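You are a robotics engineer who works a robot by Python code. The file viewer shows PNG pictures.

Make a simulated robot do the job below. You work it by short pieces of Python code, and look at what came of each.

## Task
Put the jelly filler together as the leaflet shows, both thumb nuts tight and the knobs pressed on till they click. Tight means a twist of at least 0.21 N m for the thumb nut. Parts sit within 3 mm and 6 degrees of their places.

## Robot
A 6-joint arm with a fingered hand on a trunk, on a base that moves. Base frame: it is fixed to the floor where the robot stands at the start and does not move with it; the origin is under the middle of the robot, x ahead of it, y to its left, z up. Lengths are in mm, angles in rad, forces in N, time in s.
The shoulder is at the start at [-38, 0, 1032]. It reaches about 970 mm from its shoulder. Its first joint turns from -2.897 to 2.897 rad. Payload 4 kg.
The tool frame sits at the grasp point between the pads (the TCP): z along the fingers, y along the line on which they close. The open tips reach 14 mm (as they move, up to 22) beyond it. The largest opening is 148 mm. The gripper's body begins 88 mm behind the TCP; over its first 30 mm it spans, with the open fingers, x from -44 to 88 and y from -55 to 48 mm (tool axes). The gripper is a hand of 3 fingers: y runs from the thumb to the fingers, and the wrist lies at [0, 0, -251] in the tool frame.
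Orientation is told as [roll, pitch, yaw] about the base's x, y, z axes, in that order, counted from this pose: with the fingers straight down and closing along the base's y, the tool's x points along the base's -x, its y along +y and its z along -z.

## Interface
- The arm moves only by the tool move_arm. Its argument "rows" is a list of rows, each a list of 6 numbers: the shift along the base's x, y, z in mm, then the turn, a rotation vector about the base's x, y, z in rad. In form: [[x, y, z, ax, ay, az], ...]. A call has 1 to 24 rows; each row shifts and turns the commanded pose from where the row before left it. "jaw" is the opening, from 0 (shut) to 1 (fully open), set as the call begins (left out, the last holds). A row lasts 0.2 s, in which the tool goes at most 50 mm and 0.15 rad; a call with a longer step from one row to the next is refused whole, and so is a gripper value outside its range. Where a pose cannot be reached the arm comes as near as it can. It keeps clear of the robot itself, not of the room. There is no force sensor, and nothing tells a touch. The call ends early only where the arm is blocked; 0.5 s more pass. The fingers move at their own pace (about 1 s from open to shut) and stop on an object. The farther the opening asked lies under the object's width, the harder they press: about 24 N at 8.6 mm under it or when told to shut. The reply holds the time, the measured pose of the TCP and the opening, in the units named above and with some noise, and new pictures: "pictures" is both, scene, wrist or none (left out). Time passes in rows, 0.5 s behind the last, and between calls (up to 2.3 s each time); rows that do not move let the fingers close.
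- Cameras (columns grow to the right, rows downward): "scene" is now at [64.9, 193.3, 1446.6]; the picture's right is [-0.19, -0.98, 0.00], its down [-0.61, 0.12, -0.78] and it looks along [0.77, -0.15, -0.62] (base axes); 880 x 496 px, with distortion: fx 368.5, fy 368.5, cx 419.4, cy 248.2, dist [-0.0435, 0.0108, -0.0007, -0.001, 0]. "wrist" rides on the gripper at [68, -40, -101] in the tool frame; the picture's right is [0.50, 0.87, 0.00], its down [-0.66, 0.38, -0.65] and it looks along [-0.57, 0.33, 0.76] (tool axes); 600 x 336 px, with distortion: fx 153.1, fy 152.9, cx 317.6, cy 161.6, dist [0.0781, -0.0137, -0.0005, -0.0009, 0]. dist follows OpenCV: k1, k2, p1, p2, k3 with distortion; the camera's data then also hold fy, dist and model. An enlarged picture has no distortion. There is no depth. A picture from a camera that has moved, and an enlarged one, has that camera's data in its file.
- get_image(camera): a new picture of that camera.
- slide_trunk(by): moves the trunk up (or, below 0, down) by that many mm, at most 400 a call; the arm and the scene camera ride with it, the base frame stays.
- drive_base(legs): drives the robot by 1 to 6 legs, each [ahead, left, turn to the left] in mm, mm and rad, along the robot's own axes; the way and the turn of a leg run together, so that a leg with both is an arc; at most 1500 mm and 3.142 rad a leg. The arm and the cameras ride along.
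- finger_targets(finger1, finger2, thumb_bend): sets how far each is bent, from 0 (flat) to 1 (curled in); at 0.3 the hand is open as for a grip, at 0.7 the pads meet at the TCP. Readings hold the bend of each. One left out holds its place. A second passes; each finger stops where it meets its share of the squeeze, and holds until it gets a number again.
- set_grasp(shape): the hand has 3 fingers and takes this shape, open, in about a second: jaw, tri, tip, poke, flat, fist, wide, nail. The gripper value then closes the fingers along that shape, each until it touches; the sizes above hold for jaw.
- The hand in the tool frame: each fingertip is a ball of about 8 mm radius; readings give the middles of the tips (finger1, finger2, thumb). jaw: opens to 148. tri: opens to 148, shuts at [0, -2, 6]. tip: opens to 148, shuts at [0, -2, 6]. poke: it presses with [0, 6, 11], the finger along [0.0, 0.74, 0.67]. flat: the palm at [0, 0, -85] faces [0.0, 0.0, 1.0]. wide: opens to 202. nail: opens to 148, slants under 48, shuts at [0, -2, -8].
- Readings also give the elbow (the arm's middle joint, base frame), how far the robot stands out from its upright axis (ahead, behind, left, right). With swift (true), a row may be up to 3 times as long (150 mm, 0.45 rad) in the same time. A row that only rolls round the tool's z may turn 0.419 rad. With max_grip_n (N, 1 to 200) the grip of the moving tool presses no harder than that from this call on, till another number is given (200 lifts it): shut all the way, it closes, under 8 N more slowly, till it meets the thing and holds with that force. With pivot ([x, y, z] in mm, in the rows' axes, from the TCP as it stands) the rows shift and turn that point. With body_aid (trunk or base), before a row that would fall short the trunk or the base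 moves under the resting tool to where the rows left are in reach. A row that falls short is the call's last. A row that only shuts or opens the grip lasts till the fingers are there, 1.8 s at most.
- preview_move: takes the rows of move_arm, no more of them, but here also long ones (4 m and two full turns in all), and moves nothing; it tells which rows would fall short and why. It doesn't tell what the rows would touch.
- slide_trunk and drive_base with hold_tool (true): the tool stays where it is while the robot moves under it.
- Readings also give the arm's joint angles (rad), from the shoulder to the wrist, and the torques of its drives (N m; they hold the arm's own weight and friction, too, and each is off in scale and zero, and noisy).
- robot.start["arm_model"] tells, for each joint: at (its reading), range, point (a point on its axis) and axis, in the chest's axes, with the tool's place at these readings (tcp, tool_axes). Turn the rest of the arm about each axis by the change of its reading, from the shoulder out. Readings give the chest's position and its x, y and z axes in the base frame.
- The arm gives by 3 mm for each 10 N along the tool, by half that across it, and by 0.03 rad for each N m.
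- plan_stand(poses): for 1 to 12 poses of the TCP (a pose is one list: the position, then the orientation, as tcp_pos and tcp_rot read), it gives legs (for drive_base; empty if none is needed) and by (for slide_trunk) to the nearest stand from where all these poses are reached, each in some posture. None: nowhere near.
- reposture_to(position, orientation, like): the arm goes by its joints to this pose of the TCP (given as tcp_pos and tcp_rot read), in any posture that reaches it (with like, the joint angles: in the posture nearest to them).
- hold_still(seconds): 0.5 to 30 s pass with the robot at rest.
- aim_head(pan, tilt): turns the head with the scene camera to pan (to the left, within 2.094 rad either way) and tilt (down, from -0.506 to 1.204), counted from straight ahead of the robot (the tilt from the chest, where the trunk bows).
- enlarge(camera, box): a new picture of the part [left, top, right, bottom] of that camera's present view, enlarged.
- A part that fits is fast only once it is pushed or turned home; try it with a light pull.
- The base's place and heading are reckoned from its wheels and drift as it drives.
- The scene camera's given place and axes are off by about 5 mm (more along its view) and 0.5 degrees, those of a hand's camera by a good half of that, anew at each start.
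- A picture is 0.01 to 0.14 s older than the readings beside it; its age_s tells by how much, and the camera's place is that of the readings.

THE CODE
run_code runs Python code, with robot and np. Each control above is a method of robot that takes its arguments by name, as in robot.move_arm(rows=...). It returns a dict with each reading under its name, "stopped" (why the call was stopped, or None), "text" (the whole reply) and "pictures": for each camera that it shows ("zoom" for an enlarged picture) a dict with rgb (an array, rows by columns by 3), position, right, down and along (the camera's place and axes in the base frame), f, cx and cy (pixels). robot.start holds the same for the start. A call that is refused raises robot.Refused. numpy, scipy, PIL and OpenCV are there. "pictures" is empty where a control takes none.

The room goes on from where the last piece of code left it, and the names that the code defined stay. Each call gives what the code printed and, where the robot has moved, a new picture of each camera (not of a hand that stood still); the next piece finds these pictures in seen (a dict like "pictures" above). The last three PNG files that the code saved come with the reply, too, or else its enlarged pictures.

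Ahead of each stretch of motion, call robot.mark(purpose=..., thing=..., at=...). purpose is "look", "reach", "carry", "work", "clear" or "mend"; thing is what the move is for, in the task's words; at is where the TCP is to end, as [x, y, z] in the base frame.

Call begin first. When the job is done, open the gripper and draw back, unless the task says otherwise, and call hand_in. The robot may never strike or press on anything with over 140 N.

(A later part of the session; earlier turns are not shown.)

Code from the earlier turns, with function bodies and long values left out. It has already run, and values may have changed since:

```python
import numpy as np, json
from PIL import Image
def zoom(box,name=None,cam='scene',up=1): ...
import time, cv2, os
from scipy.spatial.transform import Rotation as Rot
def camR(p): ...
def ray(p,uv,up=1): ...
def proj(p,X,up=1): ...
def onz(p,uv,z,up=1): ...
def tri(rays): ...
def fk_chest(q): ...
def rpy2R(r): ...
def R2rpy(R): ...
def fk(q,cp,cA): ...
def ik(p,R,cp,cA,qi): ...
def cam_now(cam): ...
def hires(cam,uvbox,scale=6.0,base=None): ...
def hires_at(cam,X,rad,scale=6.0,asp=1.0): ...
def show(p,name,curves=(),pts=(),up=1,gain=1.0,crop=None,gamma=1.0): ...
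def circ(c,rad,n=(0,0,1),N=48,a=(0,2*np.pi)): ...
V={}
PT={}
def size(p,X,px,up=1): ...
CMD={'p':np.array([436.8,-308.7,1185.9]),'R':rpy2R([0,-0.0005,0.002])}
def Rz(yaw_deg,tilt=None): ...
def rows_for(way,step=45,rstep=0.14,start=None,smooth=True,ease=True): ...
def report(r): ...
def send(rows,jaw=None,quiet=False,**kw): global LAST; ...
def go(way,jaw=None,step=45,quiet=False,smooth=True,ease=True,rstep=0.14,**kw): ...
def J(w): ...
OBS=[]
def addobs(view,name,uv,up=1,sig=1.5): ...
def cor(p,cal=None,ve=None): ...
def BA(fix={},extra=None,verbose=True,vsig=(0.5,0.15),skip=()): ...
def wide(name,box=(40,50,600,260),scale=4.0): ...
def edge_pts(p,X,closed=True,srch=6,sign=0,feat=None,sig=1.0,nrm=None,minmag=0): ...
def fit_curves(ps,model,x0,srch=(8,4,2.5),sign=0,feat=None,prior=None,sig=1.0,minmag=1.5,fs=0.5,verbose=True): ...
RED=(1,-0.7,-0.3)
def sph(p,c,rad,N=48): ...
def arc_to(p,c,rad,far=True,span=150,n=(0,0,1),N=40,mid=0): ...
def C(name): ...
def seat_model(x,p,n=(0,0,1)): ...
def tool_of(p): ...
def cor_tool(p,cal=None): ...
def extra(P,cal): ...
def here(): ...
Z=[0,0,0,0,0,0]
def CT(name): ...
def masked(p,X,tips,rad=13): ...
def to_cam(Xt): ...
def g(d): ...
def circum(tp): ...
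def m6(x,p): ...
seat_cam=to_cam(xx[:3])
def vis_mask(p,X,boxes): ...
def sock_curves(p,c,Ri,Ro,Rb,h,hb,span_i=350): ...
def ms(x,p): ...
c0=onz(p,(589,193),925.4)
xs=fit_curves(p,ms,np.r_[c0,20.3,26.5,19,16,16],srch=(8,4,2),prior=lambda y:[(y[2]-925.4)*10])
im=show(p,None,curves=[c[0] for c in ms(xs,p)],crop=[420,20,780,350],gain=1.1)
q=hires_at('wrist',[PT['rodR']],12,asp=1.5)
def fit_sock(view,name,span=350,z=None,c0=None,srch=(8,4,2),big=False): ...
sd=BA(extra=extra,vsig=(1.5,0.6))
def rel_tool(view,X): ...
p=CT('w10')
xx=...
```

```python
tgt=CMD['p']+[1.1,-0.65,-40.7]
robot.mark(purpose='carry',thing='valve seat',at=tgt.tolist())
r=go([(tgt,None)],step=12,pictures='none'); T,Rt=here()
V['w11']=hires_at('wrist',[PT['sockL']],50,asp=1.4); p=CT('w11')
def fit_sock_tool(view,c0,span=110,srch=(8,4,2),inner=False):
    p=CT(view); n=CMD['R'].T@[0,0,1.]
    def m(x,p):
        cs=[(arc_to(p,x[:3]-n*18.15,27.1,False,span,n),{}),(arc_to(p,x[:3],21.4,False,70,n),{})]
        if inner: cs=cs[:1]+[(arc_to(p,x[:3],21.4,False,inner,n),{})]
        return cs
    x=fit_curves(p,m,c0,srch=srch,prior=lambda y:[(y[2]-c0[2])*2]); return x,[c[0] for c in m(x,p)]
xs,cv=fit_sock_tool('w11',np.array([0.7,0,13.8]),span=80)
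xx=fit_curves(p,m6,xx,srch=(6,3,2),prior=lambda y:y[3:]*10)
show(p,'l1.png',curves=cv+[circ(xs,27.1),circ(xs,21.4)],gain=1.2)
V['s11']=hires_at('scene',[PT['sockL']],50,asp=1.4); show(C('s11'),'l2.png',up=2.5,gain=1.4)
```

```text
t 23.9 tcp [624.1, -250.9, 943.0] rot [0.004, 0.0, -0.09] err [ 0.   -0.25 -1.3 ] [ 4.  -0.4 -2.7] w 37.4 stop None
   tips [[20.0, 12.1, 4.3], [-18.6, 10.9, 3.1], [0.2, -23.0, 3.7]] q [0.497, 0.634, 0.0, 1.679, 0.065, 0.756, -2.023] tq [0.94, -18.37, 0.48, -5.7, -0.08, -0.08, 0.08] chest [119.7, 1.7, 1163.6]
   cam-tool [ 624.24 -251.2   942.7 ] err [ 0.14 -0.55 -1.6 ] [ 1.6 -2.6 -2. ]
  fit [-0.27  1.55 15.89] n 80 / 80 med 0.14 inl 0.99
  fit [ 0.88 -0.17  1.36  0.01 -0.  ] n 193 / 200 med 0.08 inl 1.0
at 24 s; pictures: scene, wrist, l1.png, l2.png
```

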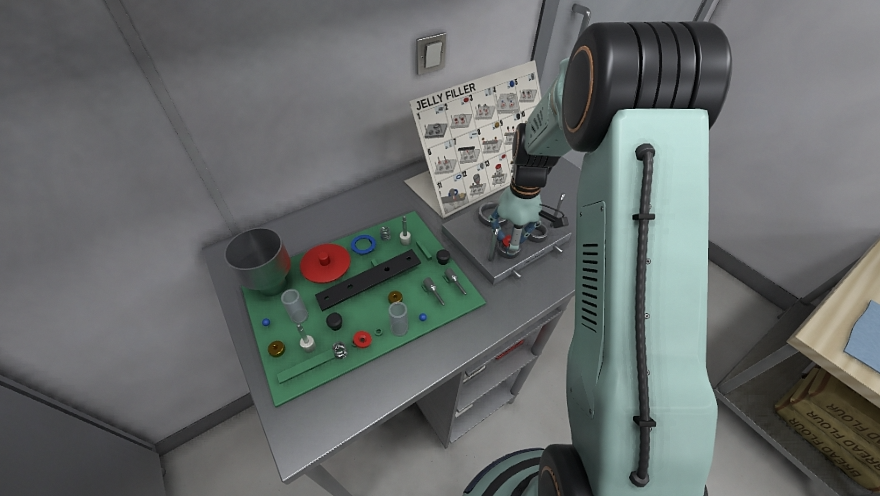

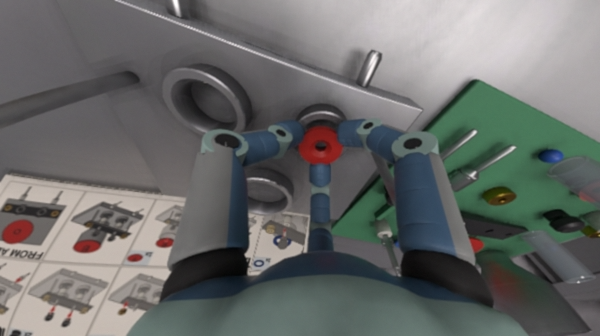

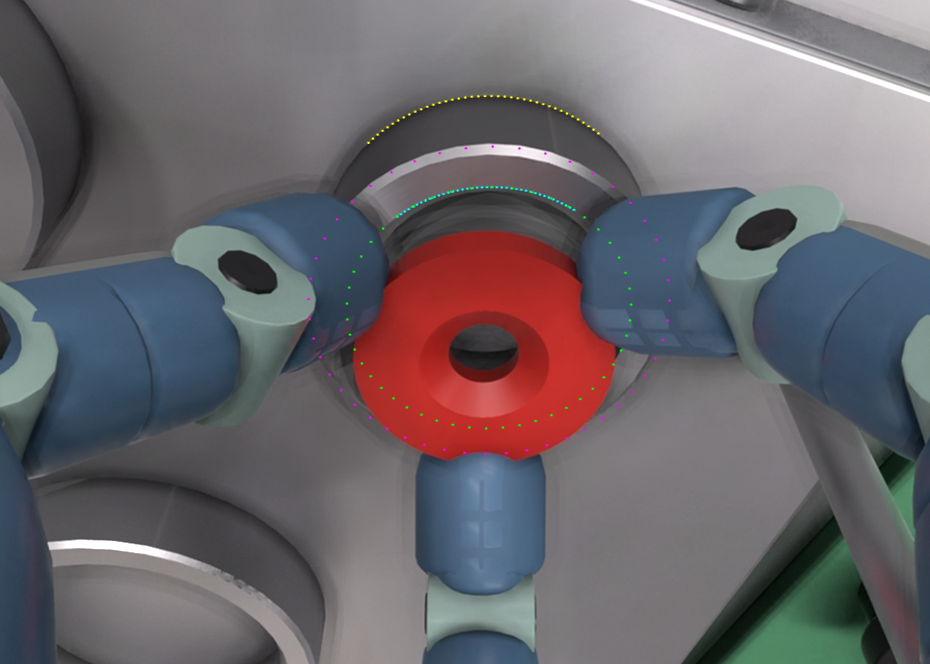

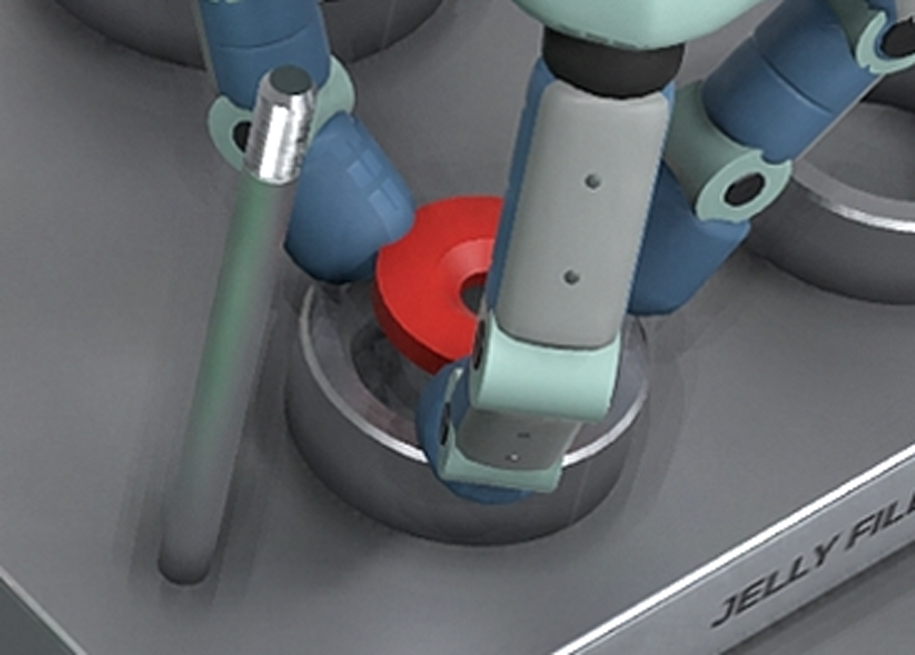

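```python
robot.mark(purpose='clear',thing='valve seat',at=(CMD['p']+[0,0,45]).tolist())
r=send([Z,Z],jaw=J(50),pictures='none')
r=go([(CMD['p']+[0,0,45],None)],step=25,pictures='none'); T,Rt=here()
V['w12']=hires_at('wrist',[PT['sockL']],50,asp=1.4); p=C('w12')
show(p,'l1.png',curves=[circ(PT['sockL']-[0,0,13.15],18),circ(PT['sockL'],21.4)],gain=1.2,up=1.5)
V['s12']=hires_at('scene',[PT['seatR']],50,asp=1.4); show(C('s12'),'l2.png',up=2,gain=1.2)
```

```text
t 25.1 tcp [624.1, -251.0, 943.2] rot [0.004, -0.001, -0.09] err [ 0.   -0.35 -1.1 ] [ 3.9 -1.4 -2.7] w 49.3 stop None
   tips [[27.5, 15.9, 5.7], [-27.9, 16.1, 5.9], [0.2, -32.4, 5.9]] q [0.497, 0.632, 0.0, 1.679, 0.065, 0.756, -2.023] tq [0.39, -18.14, 0.63, -6.06, -0.03, 0.0, 0.09] chest [119.7, 1.6, 1163.6]
t 25.9 tcp [624.3, -250.0, 989.6] rot [0.002, -0.001, -0.09] err [0.2  0.65 0.3 ] [ 1.9 -1.2 -2.7] w 49.3 stop None
   tips [[27.5, 15.9, 5.7], [-27.9, 16.1, 5.9], [-0.3, -33.0, 6.5]] q [0.499, 0.557, 0.0, 1.66, 0.059, 0.85, -2.016] tq [0.14, -16.82, 0.7, -6.47, -0.11, 0.07, 0.1] chest [119.6, 1.6, 1163.6]
   cam-tool [ 623.23 -250.51  989.7 ] err [-0.87  0.14  0.4 ] [ 2.4 -3.5 -1.9]
at 26 s; pictures: scene, wrist, l1.png, l2.png
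```

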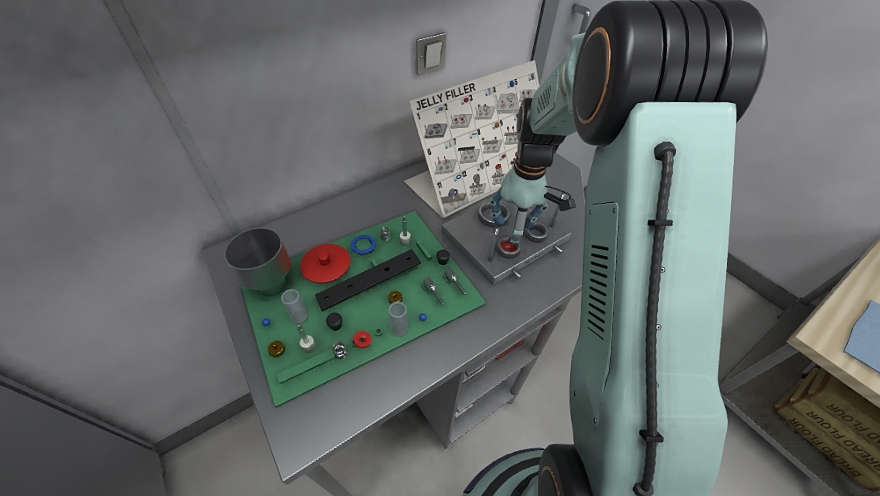

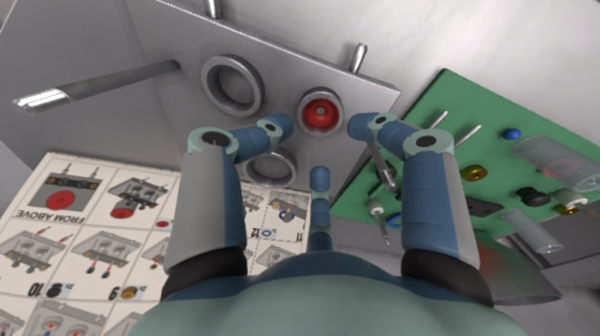

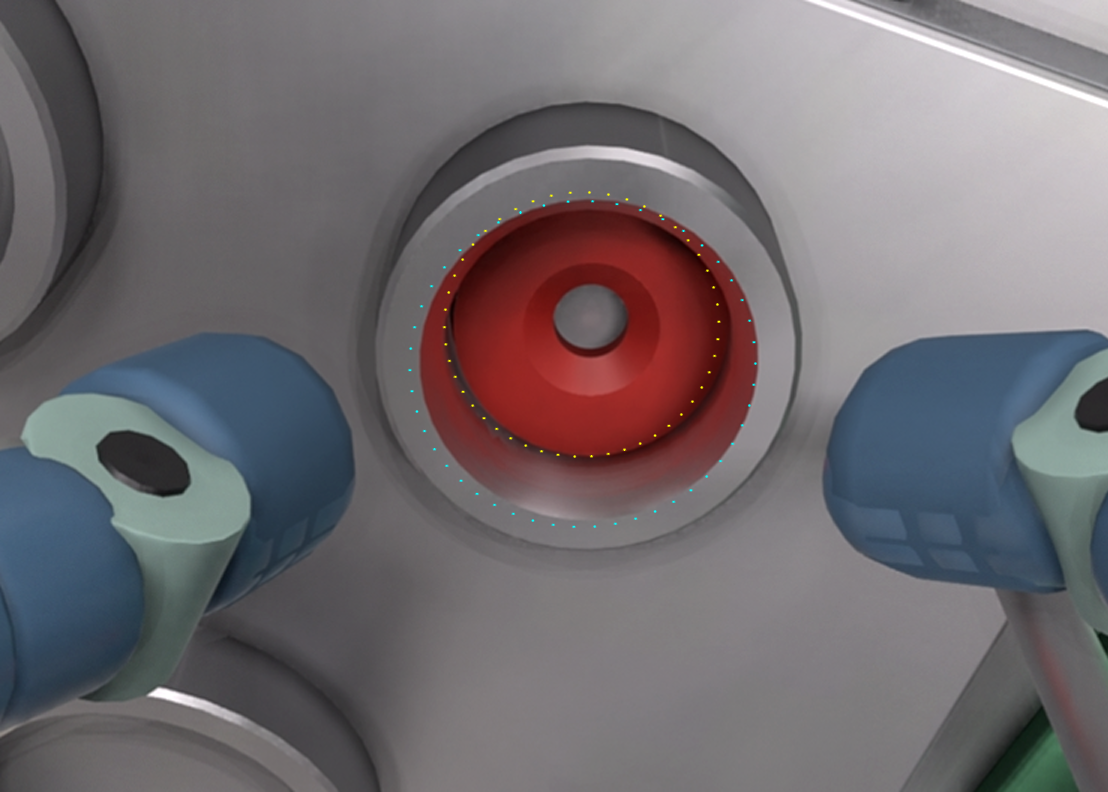

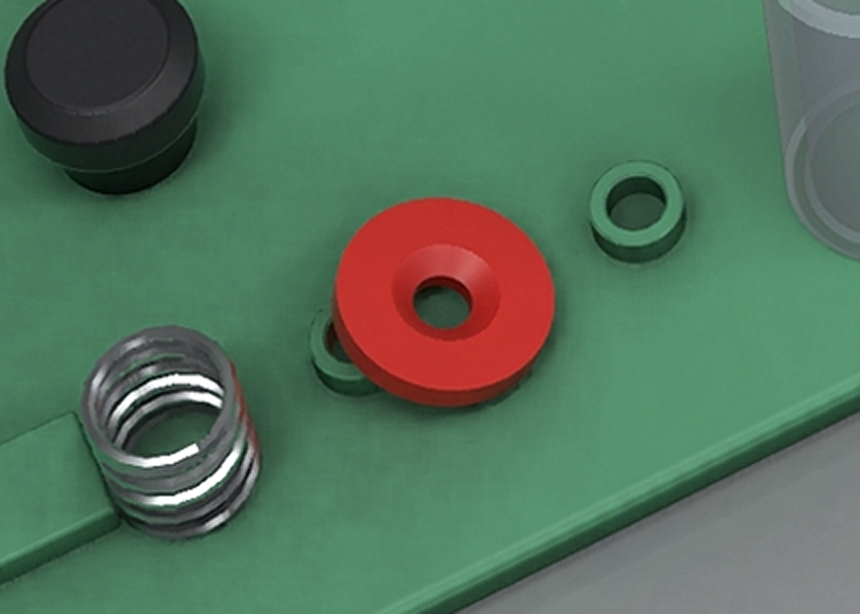

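```python
fit_sock('w12','sockL')
def tilt_model(x,p):
    n=np.array([x[3],x[4],1]); n=n/np.linalg.norm(n)
    return [(arc_to(p,x[:3],18,True,160,n),{'feat':RED,'sign':-1}),(arc_to(p,x[:3]-n*5,18,False,160,n),{'feat':RED,'sign':-1}),(arc_to(p,x[:3],9,True,350,n),{'k':0.5})]
ps=[C('s1mat'),C('w2full'),C('w3')]
x2=fit_curves(ps,tilt_model,np.r_[PT['seatR'],0,-0.3],srch=(10,6,3,2))
n2=np.r_[x2[3:],1];n2/=np.linalg.norm(n2); print(n2,np.degrees(np.arccos(n2[2])),np.degrees(np.arctan2(n2[1],n2[0])))
ims=[]
for p in ps:
    u,v=proj(p,x2[:3])[0].astype(int); ims.append(cv2.resize(show(p,None,curves=[c[0] for c in tilt_model(x2,p)],crop=[u-150,v-120,u+150,v+120]),None,fx=2,fy=2))
Image.fromarray(np.hstack(ims)).save('l1.png')
p=C('s12'); print('ring under',onz(p,(354,341),896,2),'ring2',onz(p,(637,202),896,2),'spring',onz(p,(162,397),920,2),PT['sprL'],PT['knobLtop'])
```

```text
fit [ 622.06 -250.18    0.98] n 104 / 140 med 0.14 inl 0.96
  fit [557.79 133.23 899.89  -0.04  -0.33] n 330 / 360 med 0.13 inl 0.98
[-0.04 -0.31  0.95] 18.19450520448203 -97.54871875581527
ring under [558.15 149.55 896.  ] ring2 [562.15  98.56 896.  ] spring [548.92 180.77 920.  ] [549.8  181.39 915.41] [615.74 171.74 914.16]
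at 26 s; pictures: l1.png
```

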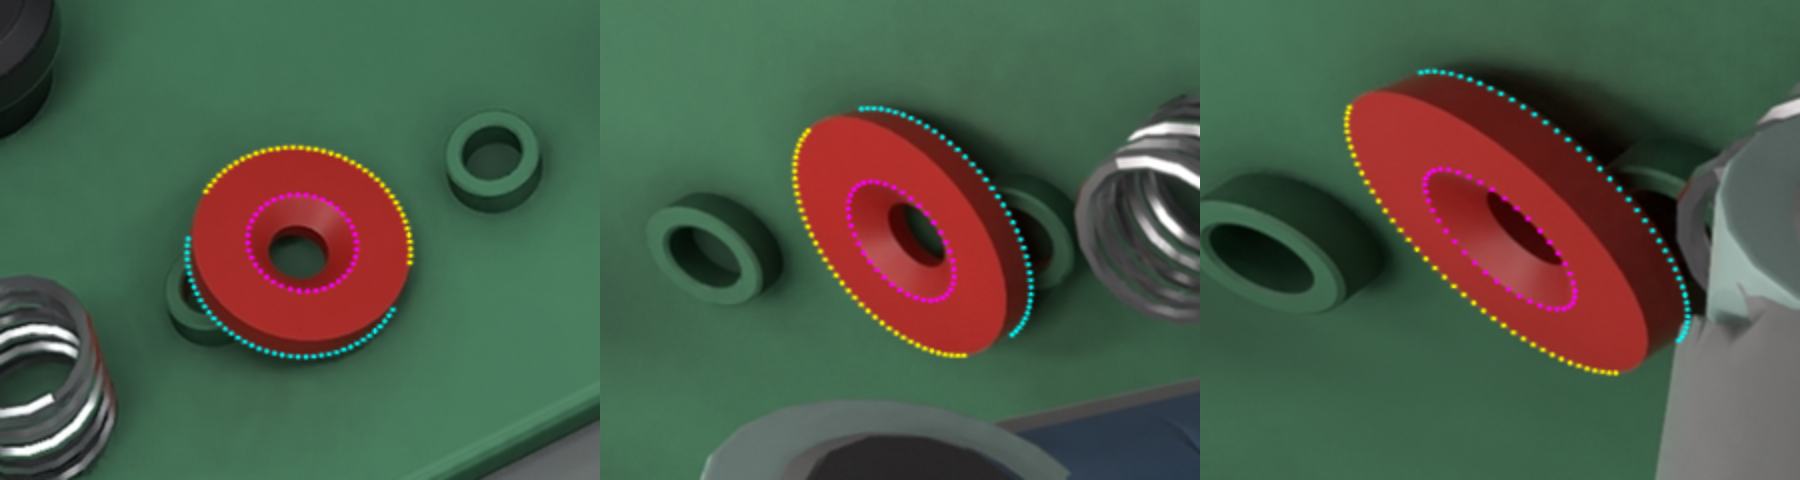

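```python
def finger_pt(view,uv,which,d):
    p=CT(view); o,dr=ray(p,uv)
    e={'f1':np.array([0.866,0.5,0]),'th':np.array([0,-1.,0])}[which]; l={'f1':np.array([0.5,-0.866,0]),'th':np.array([1.,0,0])}[which]
    X=o+dr*(d-o@l)/(dr@l); return np.round([X@e,X[2]],1)
for d in (9,10.5):
  print('d',d)
  for view,pts in {'w1full':[('th',(298,233),(260,389)),('f1',(1230,238),(1288,397))],'w2full':[('th',(1039,350),(804,402)),('f1',(1526,318),(1714,414))],'w3':[('th',(957,354),(726,404)),('f1',(1423,323),(1612,416))],'w10':[('th',(815,373),(583,412)),('f1',(1204,343),(1396,423))]}.items():
    for w,a,b in pts:
        t=V[view]['tips'][0 if w=='f1' else 2]
        print(view,w,'tip',np.round([np.hypot(*t[:2]),t[2]],1),'dist',finger_pt(view,a,w,d),'mid',finger_pt(view,b,w,d+1))
show(C('s11'),'l1.png',up=2.5,gain=1.4,curves=[sph(C('s11'),V['s11']['tcp']+rpy2R(V['s11']['rot'])@t,8) for t in V['s11']['tips']])
h=hires_at('scene',[CMD['p'],CMD['p']+[0,0,90]],75); V['s12h']=h; T,Rt=CMD['p'],CMD['R']
show(C('s12h'),'l2.png',up=1.5,gain=1.2,curves=[sph(h,T+Rt@t,8) for t in h['tips']])
```

```text
d 9
w1full th tip [81.8  6. ] dist [ 78.8 -16.2] mid [ 66.6 -47.4]
w1full f1 tip [81.7  5.9] dist [ 78.3 -15.8] mid [ 66.6 -48.1]
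w2full th tip [33.2  5.9] dist [ 41.8 -14.6] mid [ 59.4 -43.3]
w2full f1 tip [31.8  6.2] dist [ 47.9 -10.4] mid [ 57.2 -43.1]
w3 th tip [30.8  6.1] dist [ 40.6 -14.7] mid [ 58.5 -42.9]
w3 f1 tip [30.2  6.3] dist [ 46.1 -10.2] mid [ 56.3 -42.8]
w10 th tip [23.   3.7] dist [ 34.9 -15. ] mid [ 55.4 -42. ]
w10 f1 tip [23.4  4.3] dist [ 40.3 -10.6] mid [ 53.2 -41.8]
d 10.5
w1full th tip [81.8  6. ] dist [ 77.7 -18.5] mid [ 65.9 -48.9]
w1full f1 tip [81.7  5.9] dist [ 77.2 -18. ] mid [ 65.8 -49.5]
w2full th tip [33.2  5.9] dist [ 41.7 -17. ] mid [ 58.9 -44.9]
w2full f1 tip [31.8  6.2] dist [ 47.6 -12.8] mid [ 56.7 -44.7]
w3 th tip [30.8  6.1] dist [ 40.6 -17. ] mid [ 58.  -44.5]
w3 f1 tip [30.2  6.3] dist [ 45.9 -12.5] mid [ 55.7 -44.3]
w10 th tip [23.   3.7] dist [ 35.  -17.3] mid [ 54.9 -43.6]
w10 f1 tip [23.4  4.3] dist [ 40.2 -13. ] mid [ 52.8 -43.4]
at 26 s; pictures: l1.png, l2.png
```

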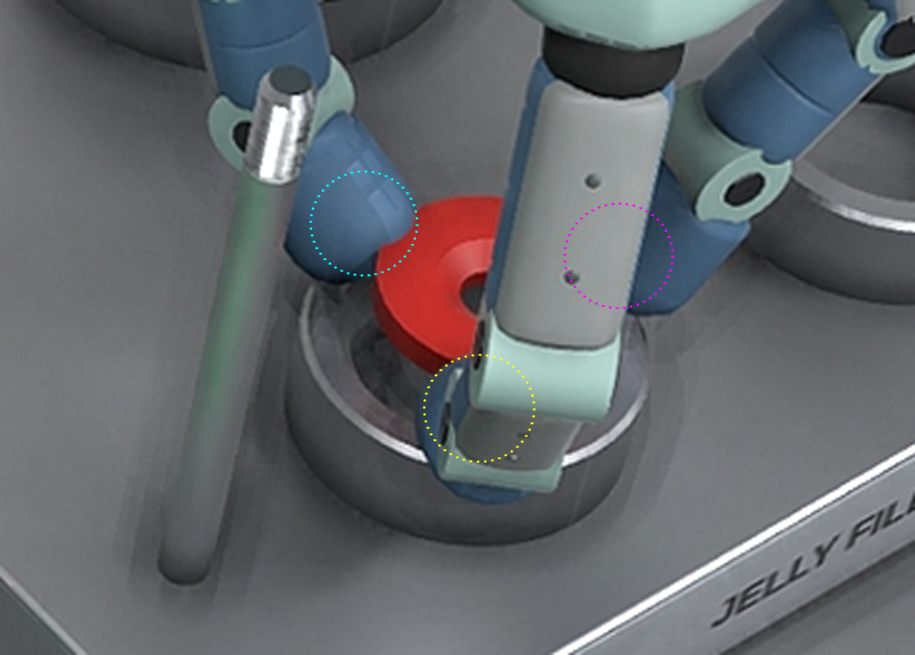

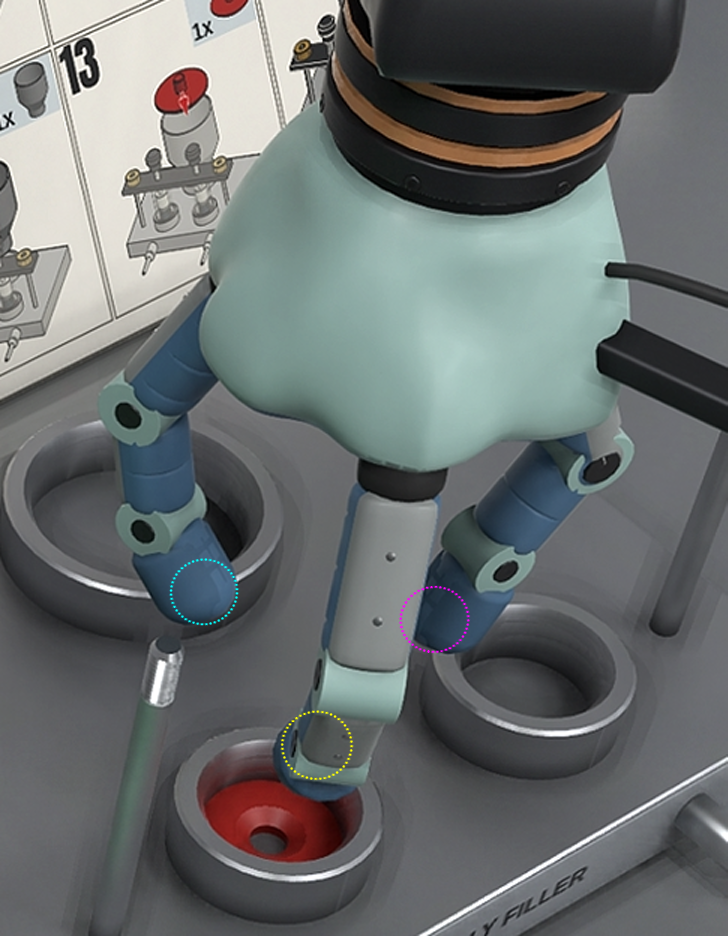

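```python
EF=[np.array([0.866,0.5,0]),np.array([-0.866,0.5,0]),np.array([0,-1.,0])]
def hand_spheres(w):
    R=w/2+8; S=[];lab=[]
    for i,e in enumerate(EF):
        a=np.interp(R,[8,23,33,82],[17,17,15.5,-3] if i<2 else [12,12,9,-3]); zd=np.interp(R,[23,33,82],[-10.5,-10.5,-16] if i<2 else [-15,-15,-16])
        rm=np.interp(R,[8,23,33,82],[46,54,58.5,66.6])
        nodes=[(R+1.5,5,9.3),(R+a,zd,10.5),(rm,-43,11.5),(36,-92,12)]
        for (r0,z0,q0_),(r1,z1,q1_) in zip(nodes[:-1],nodes[1:]):
            for t in np.linspace(0,1,7): S.append(np.r_[e*(r0+(r1-r0)*t)+[0,0,z0+(z1-z0)*t],q0_+(q1_-q0_)*t]); lab.append(['f1','f2','th'][i])
    for rr in (0,18,34):
        for a in np.linspace(0,2*np.pi,12,endpoint=False):
            for zz in (-103,-125): S.append([rr*np.cos(a),rr*np.sin(a),zz,18]); lab.append('palm')
    ec=np.array([0.866,-0.5,0])
    for rr,zz,q_ in ((86,-110,17),(70,-120,10),(55,-122,10),(95,-120,15)): S.append(np.r_[ec*rr+[0,0,zz],q_]); lab.append('cam')
    return np.array(S),lab
MAT=889.5
OB={}
def setob(n,xy,*segs): OB[n]=[(np.array(xy[:2],float),)+tuple(s) for s in segs]   # (radius,z0,z1)
def clearance(p,R,w,skip=(),top=4):
    S,lab=hand_spheres(w); X=p+S[:,:3]@R.T; out=[]
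    for n,segs in OB.items():
        if n in skip: continue
        best=(1e9,'')
        for c,rad,z0,z1 in segs:
            dr=np.linalg.norm(X[:,:2]-c,axis=1)-rad; dz=np.maximum(X[:,2]-z1,z0-X[:,2])
            d=np.where((dr<0)&(dz<0),np.maximum(dr,dz),np.hypot(np.maximum(dr,0),np.maximum(dz,0)))-S[:,3]
            if d.min()<best[0]: best=(d.min(),lab[d.argmin()])
        out.append((round(float(best[0]),1),n,best[1]))
    return sorted(out)[:top]
def check(rows,w,skip=(),held=None,top=4):
    p=CMD['p'].copy();R=CMD['R'].copy(); worst={}
    for i,rw in enumerate(rows):
        for k in range(4):
            p=p+np.array(rw[:3])/4; R=Rot.from_rotvec(np.array(rw[3:])/4).as_matrix()@R
            res=clearance(p,R,w,skip,top=50)
            if held is not None:   # (radius, bottom below tcp)
                for n,segs in OB.items():
                    if n in skip: continue
                    res.append((round(min(max(np.linalg.norm(p[:2]-c)-rad-held[0],p[2]-held[1]-z1) for c,rad,z0,z1 in segs),1),n,'held'))
            for d,n,l in res:
                if n not in worst or d<worst[n][0]: worst[n]=(float(d),n,l,i)
    print('clear:',sorted(worst.values())[:top])
S1=C('s1mat')
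PT['sprR']=onz(S1,(1026,138),MAT+27); PT['hoptop']=onz(S1,(231,251),1011); PT['nutL']=onz(S1,(366,849),MAT+13)
print(PT['sprR'],PT['hoptop'],PT['nutL'],PT['lidtop'],PT['gasket'],PT['tubeRtop'],PT['tubeLtop'],PT['pistL'],PT['pistRtop'],PT['knobRtop'])
setob('sprL',PT['sprL'],(12,MAT,MAT+30)); setob('sprR',PT['sprR'],(12,MAT,MAT+30))
setob('tubeR',PT['tubeRbot'],(18,MAT,MAT+75)); setob('tubeL',PT['tubeLbot'],(18,MAT,MAT+75))
setob('pistL',PT['pistL'],(13,MAT,MAT+26),(5,MAT,MAT+88)); setob('pistR',PT['pistRtop'],(13,MAT,MAT+26),(5,MAT,MAT+88))
setob('knobL',PT['knobLtop'],(15.5,MAT,MAT+27)); setob('knobR',PT['knobRtop'],(15.5,MAT,MAT+27))
setob('nutL',PT['nutL'],(15,MAT,MAT+14)); setob('nutR',PT['nutRtop'],(15,MAT,MAT+14))
setob('ballL',PT['ballL'],(8,MAT,MAT+16)); setob('ballR',PT['ballR'],(8,MAT,MAT+16))
setob('hopper',PT['hoptop'],(31,MAT,MAT+25),(45,MAT+25,MAT+45),(56,MAT+45,1013)); setob('lid',PT['lidtop'],(56,MAT,MAT+12),(11,MAT,MAT+36))
setob('gasket',PT['gasket'],(30,MAT,901))
setob('ringA',[558.2,149.5],(8,MAT,896)); setob('ringB',[562.1,98.6],(8,MAT,896))
setob('rodL',PT['rodL'],(4,911,1017)); setob('rodR',PT['rodR'],(4,911,1017))
setob('sockL',PT['sockL'],(27.1,911,930)); setob('sockR',PT['sockR'],(27.1,911,930)); setob('sockH',PT['sockH'],(39,911,930))
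cm=x2[:3]-n2*2.5
def tilt_to(n,frac=1.0):
    ax=np.cross([0,0,1.],n); return ax/np.linalg.norm(ax)*np.arccos(n[2])*frac
for psi in (-67,-75,-82):
  for fr in (0.8,1.0):
    R=Rz(psi,tilt_to(n2,fr)); 
    for w in (44,31):
        p=cm-R@[0,0,6]
        S,lab=hand_spheres(w); X=p+S[:,:3]@R.T; low=(X[:,2]-S[:,3]).min(); p=p+np.array(n2)*(MAT-low)/n2[2]
        print(psi,fr,w,p,'tip over mid-plane',[round(float((p+R@(e*(w/2+8)+[0,0,6])-cm)@n2),1) for e in EF],clearance(p,R,w))
```

```text
[802.48 -11.44 916.5 ] [ 777.69  274.14 1011.  ] [609.69 292.98 902.5 ] [779.25 146.64 923.39] [795.68  47.82 900.25] [553.25  56.6  962.77] [668.49 235.69 962.88] [590.56 233.72 976.27] [766.77 -49.99 976.14] [ 673.66 -105.74  916.44]
-67 0.8 44 [557.51 131.09 907.66] tip over mid-plane [2.7, 5.5, 5.5] [(-3.6, 'sprL', 'f1'), (6.4, 'ringA', 'f1'), (8.7, 'ringB', 'f2'), (16.3, 'tubeR', 'palm')]
-67 0.8 31 [557.54 131.36 906.83] tip over mid-plane [2.2, 4.4, 4.5] [(-1.4, 'sprL', 'f1'), (3.0, 'ringA', 'f1'), (7.8, 'ringB', 'f2'), (15.5, 'tubeR', 'palm')]
-67 1.0 44 [557.42 130.41 908.55] tip over mid-plane [5.6, 5.6, 5.6] [(-1.6, 'sprL', 'f1'), (8.7, 'ringB', 'f2'), (8.9, 'ringA', 'f1'), (13.3, 'tubeR', 'palm')]
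-67 1.0 31 [557.46 130.74 907.52] tip over mid-plane [4.5, 4.5, 4.5] [(0.9, 'sprL', 'f1'), (5.3, 'ringA', 'f1'), (7.7, 'ringB', 'f2'), (12.3, 'tubeR', 'palm')]
-75 0.8 44 [557.47 130.83 908.45] tip over mid-plane [3.5, 6.6, 6.1] [(1.2, 'sprL', 'f1'), (4.4, 'ringB', 'f2'), (7.3, 'ringA', 'f1'), (14.4, 'tubeR', 'f2')]
-75 0.8 31 [557.52 131.16 907.46] tip over mid-plane [2.9, 5.3, 4.9] [(2.7, 'sprL', 'f1'), (3.6, 'ringA', 'f1'), (4.1, 'ringB', 'f2'), (14.3, 'tubeR', 'f2')]
-75 1.0 44 [557.38 130.09 909.53] tip over mid-plane [6.7, 6.7, 6.7] [(2.9, 'sprL', 'f1'), (4.4, 'ringB', 'f2'), (10.0, 'ringA', 'f1'), (10.7, 'tubeR', 'f2')]
-75 1.0 31 [557.43 130.49 908.3 ] tip over mid-plane [5.4, 5.4, 5.4] [(3.9, 'ringB', 'f2'), (4.7, 'sprL', 'f1'), (6.0, 'ringA', 'f1'), (10.4, 'tubeR', 'f2')]
-82 0.8 44 [557.44 130.6  909.18] tip over mid-plane [4.3, 7.5, 6.7] [(0.7, 'ringB', 'f2'), (5.8, 'sprL', 'f1'), (8.3, 'ringA', 'f1'), (8.7, 'tubeR', 'f2')]
-82 0.8 31 [557.49 130.97 908.04] tip over mid-plane [3.5, 6.0, 5.4] [(0.9, 'ringB', 'f2'), (4.2, 'ringA', 'f1'), (6.8, 'sprL', 'f1'), (8.8, 'tubeR', 'f2')]
-82 1.0 44 [557.34 129.79 910.44] tip over mid-plane [7.6, 7.6, 7.6] [(0.6, 'ringB', 'f2'), (5.8, 'tubeR', 'f2'), (7.2, 'sprL', 'f1'), (11.0, 'ringA', 'f1')]
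-82 1.0 31 [557.4  130.25 909.02] tip over mid-plane [6.1, 6.1, 6.1] [(0.7, 'ringB', 'f2'), (5.4, 'tubeR', 'f2'), (6.6, 'ringA', 'f1'), (8.5, 'sprL', 'f1')]
at 26 s; pictures: none, as the robot has not moved
```

```python
robot.mark(purpose='reach',thing='valve seat',at=[558,134,945])
r=robot.set_grasp(shape='nail'); LAST=r; print(r['text'])
way=[([622,-245,1045],Rz(-5),30),([600,-150,1050],Rz(-25)),([560,105,1010],Rz(-75)),([558,134,985],Rz(-80),30),([558,134,950],Rz(-80),20)]
rows=rows_for(way); check(rows[:3],148); check(rows,60); print(len(rows))
```

```text
time_s: 26.8
tcp_pos: [624.4, -250.0, 989.1]
tcp_rot: [0.004, -0.001, -0.09]
gripper_width: 140.8
shape: nail
bend: [0.31, 0.3, 0.32]
fingertips: [[70.0, 39.6, 5.9], [-69.5, 39.6, 5.5], [0.7, -81.7, 6.2]]
joint angles: [0.499, 0.557, 0.0, 1.66, 0.059, 0.85, -2.016]
joint torques: [0.47, -17.43, 0.58, -6.29, -0.05, -0.01, 0.07]
elbow: [375.8, -109.0, 1441.0]
trunk travel left (down, up): [-307.0, 10.0]
robot x, y, heading: [162.1, 3.3, 0.004]
stands out: [548.0, 260.0, 357.0, 345.0]
chest position: [119.7, 1.6, 1163.6]
chest axes: [[0.9963, 0.0015, -0.0859], [-0.0016, 1.0, 0.0], [0.0859, 0.0001, 0.9963]]
head pan, tilt: [-0.449, 0.852]
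clear: [(37.9, 'rodL', 'f1', 0), (49.4, 'sockR', 'th', 0), (51.7, 'rodR', 'th', 0), (59.0, 'sockH', 'f2', 0)]
clear: [(18.9, 'sprL', 'f1', 14), (21.5, 'rodL', 'f1', 2), (25.7, 'tubeR', 'f2', 14), (31.2, 'knobL', 'f1', 14)]
15
at 27 s; pictures: scene, wrist
```

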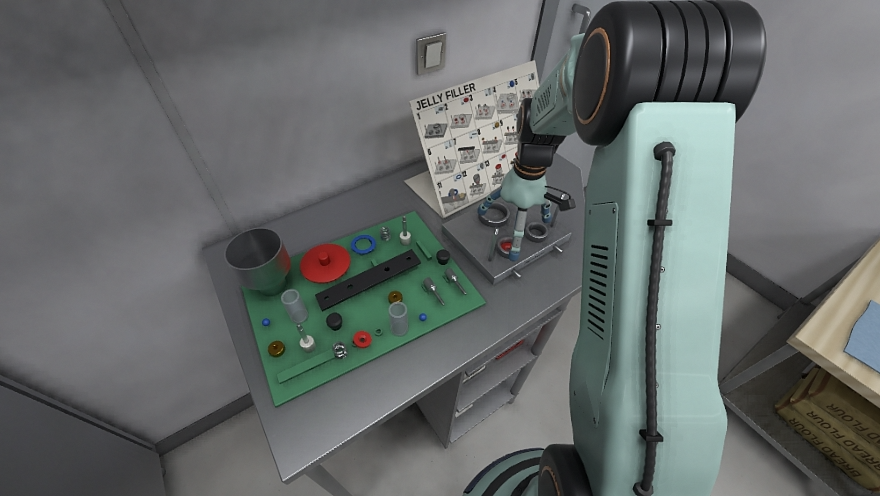

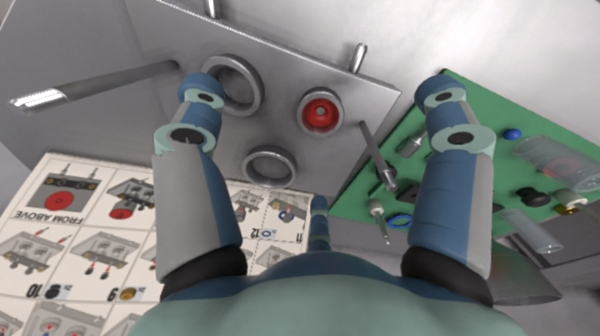

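```python
r=send(rows,jaw=J(46),pictures='none'); T,Rt=here()
p=wide('w13',(100,50,520,290),4.5)
show(cor(p),'l1.png',curves=[circ(x2[:3],18,n2)]+[sph(p,T+Rt@t,8) for t in p['tips']],pts=[PT[k] for k in ('ring','sprL','nutRtop','knobLtop','tubeRtop','tubeRbot','ballR','pistL')],gain=1.2)
h=hires_at('scene',[CMD['p']-[0,0,50],CMD['p']+[0,0,30]],65); V['s13']=h
show(C('s13'),'l2.png',up=1.3,gain=1.2,curves=[sph(h,CMD['p']+CMD['R']@t,8) for t in h['tips']])
```

```text
t 30.4 tcp [559.6, 131.9, 950.9] rot [0.001, 0.002, -1.398] err [ 1.6 -2.1  0.9] [ 2.1 -0.6 -1.7] w 47.1 stop None
   tips [[26.4, 15.0, -8.4], [-26.0, 14.4, -7.9], [-0.4, -31.0, -7.3]] q [-0.311, 0.412, 0.0, 2.079, -0.047, 0.569, 0.178] tq [-0.15, -14.62, 0.64, -4.88, 0.04, -0.07, 0.0] chest [119.7, 1.6, 1163.6]
   cam-tool [557.79 132.88 950.51] err [-0.21 -1.12  0.51] [-0.7 -0.  -0.9]
at 30 s; pictures: scene, wrist, l1.png, l2.png
```

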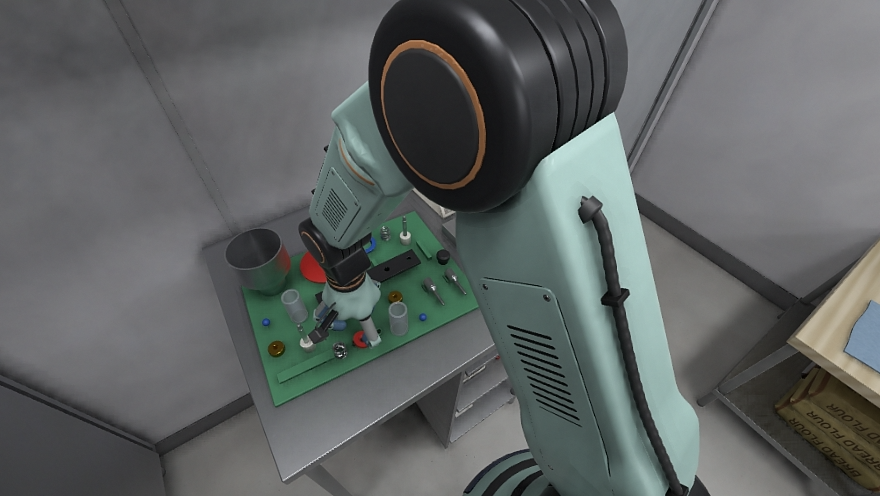

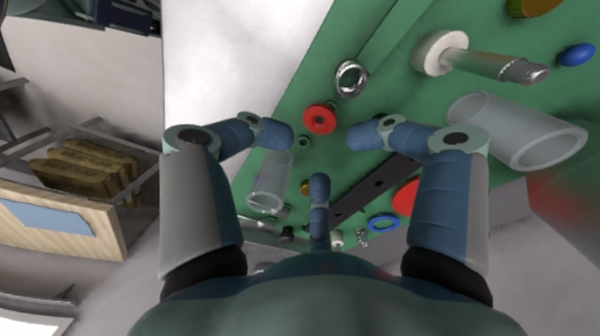

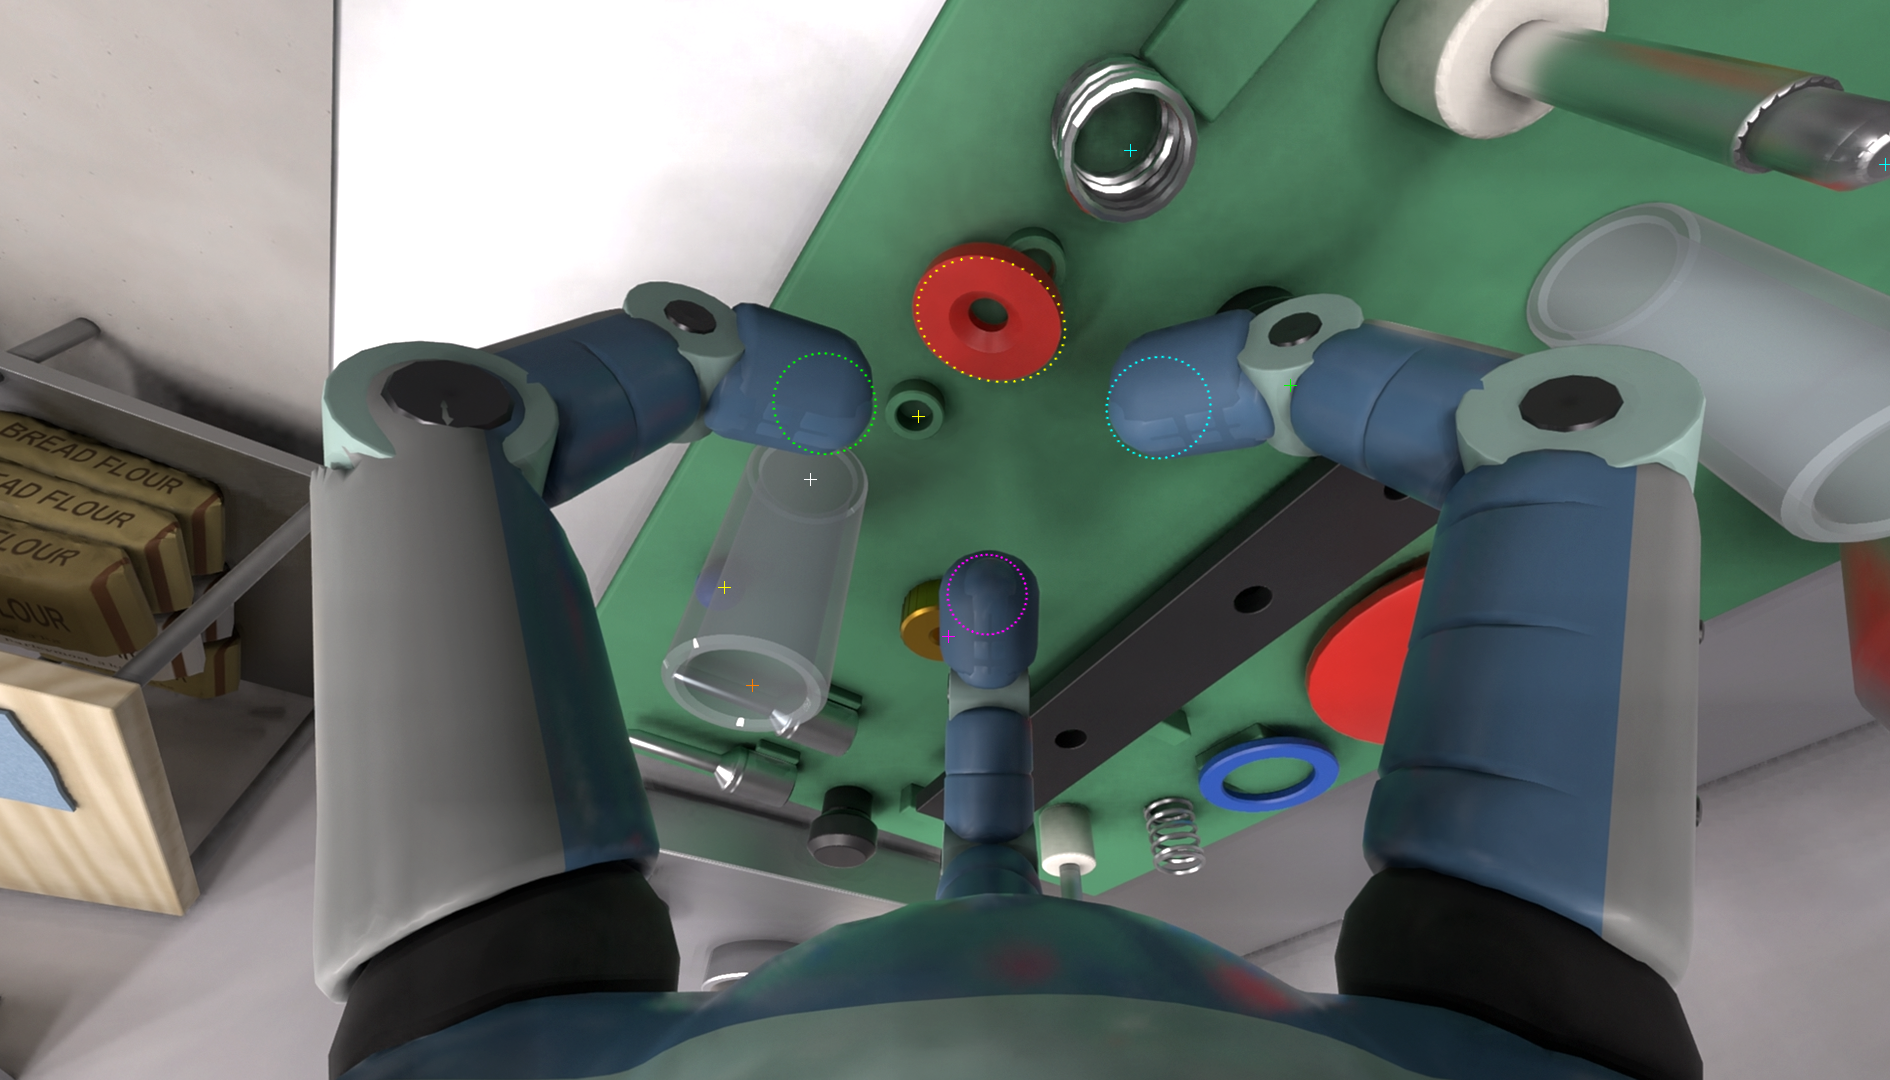

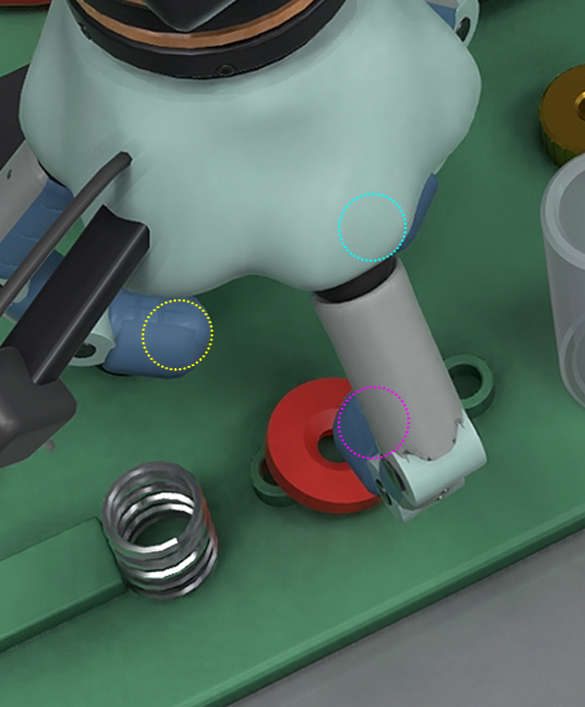

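```python
def fit_tilt(view,x0,zfix=True):
    p=C(view); x=fit_curves(p,tilt_model,x0,srch=(8,4,2),prior=lambda y:np.r_[(y[2]-x0[2])*10,(y[3:]-x0[3:])*200]); return x
for v in ('s1mat','w2full','w3','w13'):
    x=fit_tilt(v,x2); addobs(v,'seatR',proj(C(v),x[:3])[0],sig=0.5)
OBS[:]=[o for o in OBS if not(o[0]=='w1mat' and o[1]=='seatR')]
for k,uv in dict(ring=(914,413),sprL=(1129,151),tubeRtop=(746,683),h2=(1252,599),h3=(1070,739),gasket=(1269,775),knobRtop=(841,851),tubeLbot=(1617,275)).items(): addobs('w13',k,uv)
addobs('s1mat','sprR',(1026,138)); addobs('w13','sprR',(1178,858)); 
sd=BA(extra=extra,vsig=(1.5,0.6))
for n in ('seatR','ring','sprL','sprR','tubeRbot','tubeRtop','tubeLbot','sockL','sockR','rodL','rodR','gasket'): print(n,PT[n],sd[n])
T,Rt=tool_of(C('w13')) 
for n in ('seatR','ring','sprL','tubeRbot','knobLtop'): print(n,'rel',CMD['R']@rel_tool('w13',PT[n]))
for w,a,b in [('th',(690,316),(448,396)),('f1',(1295,328),(1571,403))]: print(w,finger_pt('w13',a,w,9),finger_pt('w13',b,w,10))
```

```text
fit [557.85 133.24 899.89  -0.04  -0.33] n 111 / 120 med 0.1 inl 0.98
  fit [557.7  133.23 899.88  -0.04  -0.33] n 110 / 120 med 0.1 inl 0.97
  fit [557.81 133.22 899.88  -0.04  -0.33] n 107 / 120 med 0.11 inl 0.97
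  fit [556.64 132.87 899.9   -0.04  -0.32] n 113 / 120 med 0.11 inl 0.98
wrist [-2.79  0.97 -4.32 -3.34  1.    2.64] sd [2.17 1.56 1.6  0.3  1.89 2.24]
scene [-1.05 -7.34 -6.43  2.81 -0.73 -5.08] sd [3.21 2.9  2.1  2.22 2.74 2.52]
s1mat rms 1.0 ve [ 0.04  0.01  0.24 -0.02 -0.03  0.03] []
w1mat rms 0.83 ve [ 0.32  1.26  0.79 -0.38 -0.17  0.06] []
s1base rms 0.54 ve [ 0.04  0.01  0.24 -0.02 -0.03  0.03] []
w1base rms 0.64 ve [ 0.32  1.26  0.79 -0.38 -0.17  0.06] []
w2full rms 1.17 ve [ 0.2   0.31 -0.38 -0.04  0.22  0.44] [('brFL', [-4.2, 0.3])]
w2 rms 0.41 ve [ 0.2   0.31 -0.38 -0.04  0.22  0.44] []
w3 rms 0.63 ve [-0.66 -0.51 -0.16 -0.01 -0.41  0.1 ] []
w10 rms 0.66 ve [-0.28  0.43  0.99 -0.5   0.59 -0.48] []
w10r rms 1.85 ve [-0.28  0.43  0.99 -0.5   0.59 -0.48] []
w12 rms 0.04 ve [-0.13 -0.35 -0.13  0.32 -0.15  0.09] []
w13 rms 1.04 ve [-0.71 -0.74 -0.02  0.71  0.02 -0.27] []
seatR [557.35 133.16 899.98] [0.65 0.52 2.95]
ring [561.4   98.76 895.51] [0.71 0.7  2.99]
sprL [550.18 181.23 915.  ] [0.82 0.54 3.16]
sprR [803.24 -12.12 914.57] [1.78 1.03 3.29]
tubeRbot [552.02  56.31 890.12] [0.73 0.73 3.  ]
tubeRtop [552.51  56.68 962.8 ] [0.69 0.68 2.94]
tubeLbot [667.35 236.29 891.8 ] [1.12 0.55 3.09]
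sockL [ 622.32 -250.32  929.82] [0.71 0.51 2.95]
sockR [ 634.62 -339.11  930.53] [0.87 0.56 3.05]
rodL [ 615.59 -195.68 1015.56] [0.74 0.64 2.94]
rodR [ 641.85 -392.84 1017.58] [1.   0.8  3.01]
gasket [795.72  48.33 899.63] [1.25 0.72 3.15]
seatR rel [ -1.26   0.41 -50.33]
ring rel [  2.82 -33.98 -54.86]
sprL rel [ -8.46  48.45 -35.24]
tubeRbot rel [ -6.52 -76.43 -60.31]
knobLtop rel [ 56.33  39.02 -35.53]
th [ 52.7 -14.9] [ 65.5 -46.4]
f1 [ 51.4 -16.4] [ 66.1 -47.5]
at 30 s; pictures: none, as the robot has not moved
```

```python
tgt=CMD['p']+[1.25,1.6,-56.0]
robot.mark(purpose='reach',thing='valve seat',at=tgt.tolist())
r=go([(tgt+[0,0,30],Rz(-81.5),15),(tgt,Rz(-81.5),10)],pictures='none'); T,Rt=here()
V['w14']=hires_at('wrist',[PT['seatR']],60,asp=1.3); p=CT('w14')
show(p,'l1.png',curves=[sph(p,t,8) for t in V['w14']['tips']],gain=1.2)
h=hires_at('scene',[PT['seatR']],55,asp=1.3); V['s14']=h
show(C('s14'),'l2.png',up=2,gain=1.3)
```

```text
t 32.0 tcp [559.7, 135.4, 894.3] rot [0.001, 0.002, -1.424] err [ 0.45 -0.2   0.3 ] [ 2.1 -0.7 -1.6] w 47.1 stop None
   tips [[26.4, 15.0, -8.4], [-26.0, 14.4, -7.9], [-0.4, -31.0, -7.3]] q [-0.314, 0.543, 0.0, 2.082, -0.059, 0.436, 0.218] tq [-0.85, -15.51, 0.35, -4.38, -0.12, -0.07, 0.11] chest [119.8, 1.6, 1163.6]
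   cam-tool [558.27 136.64 892.56] err [-0.98  1.04 -1.44] [ 0.5 -0.5  1.5]
at 32 s; pictures: scene, wrist, l1.png, l2.png
```

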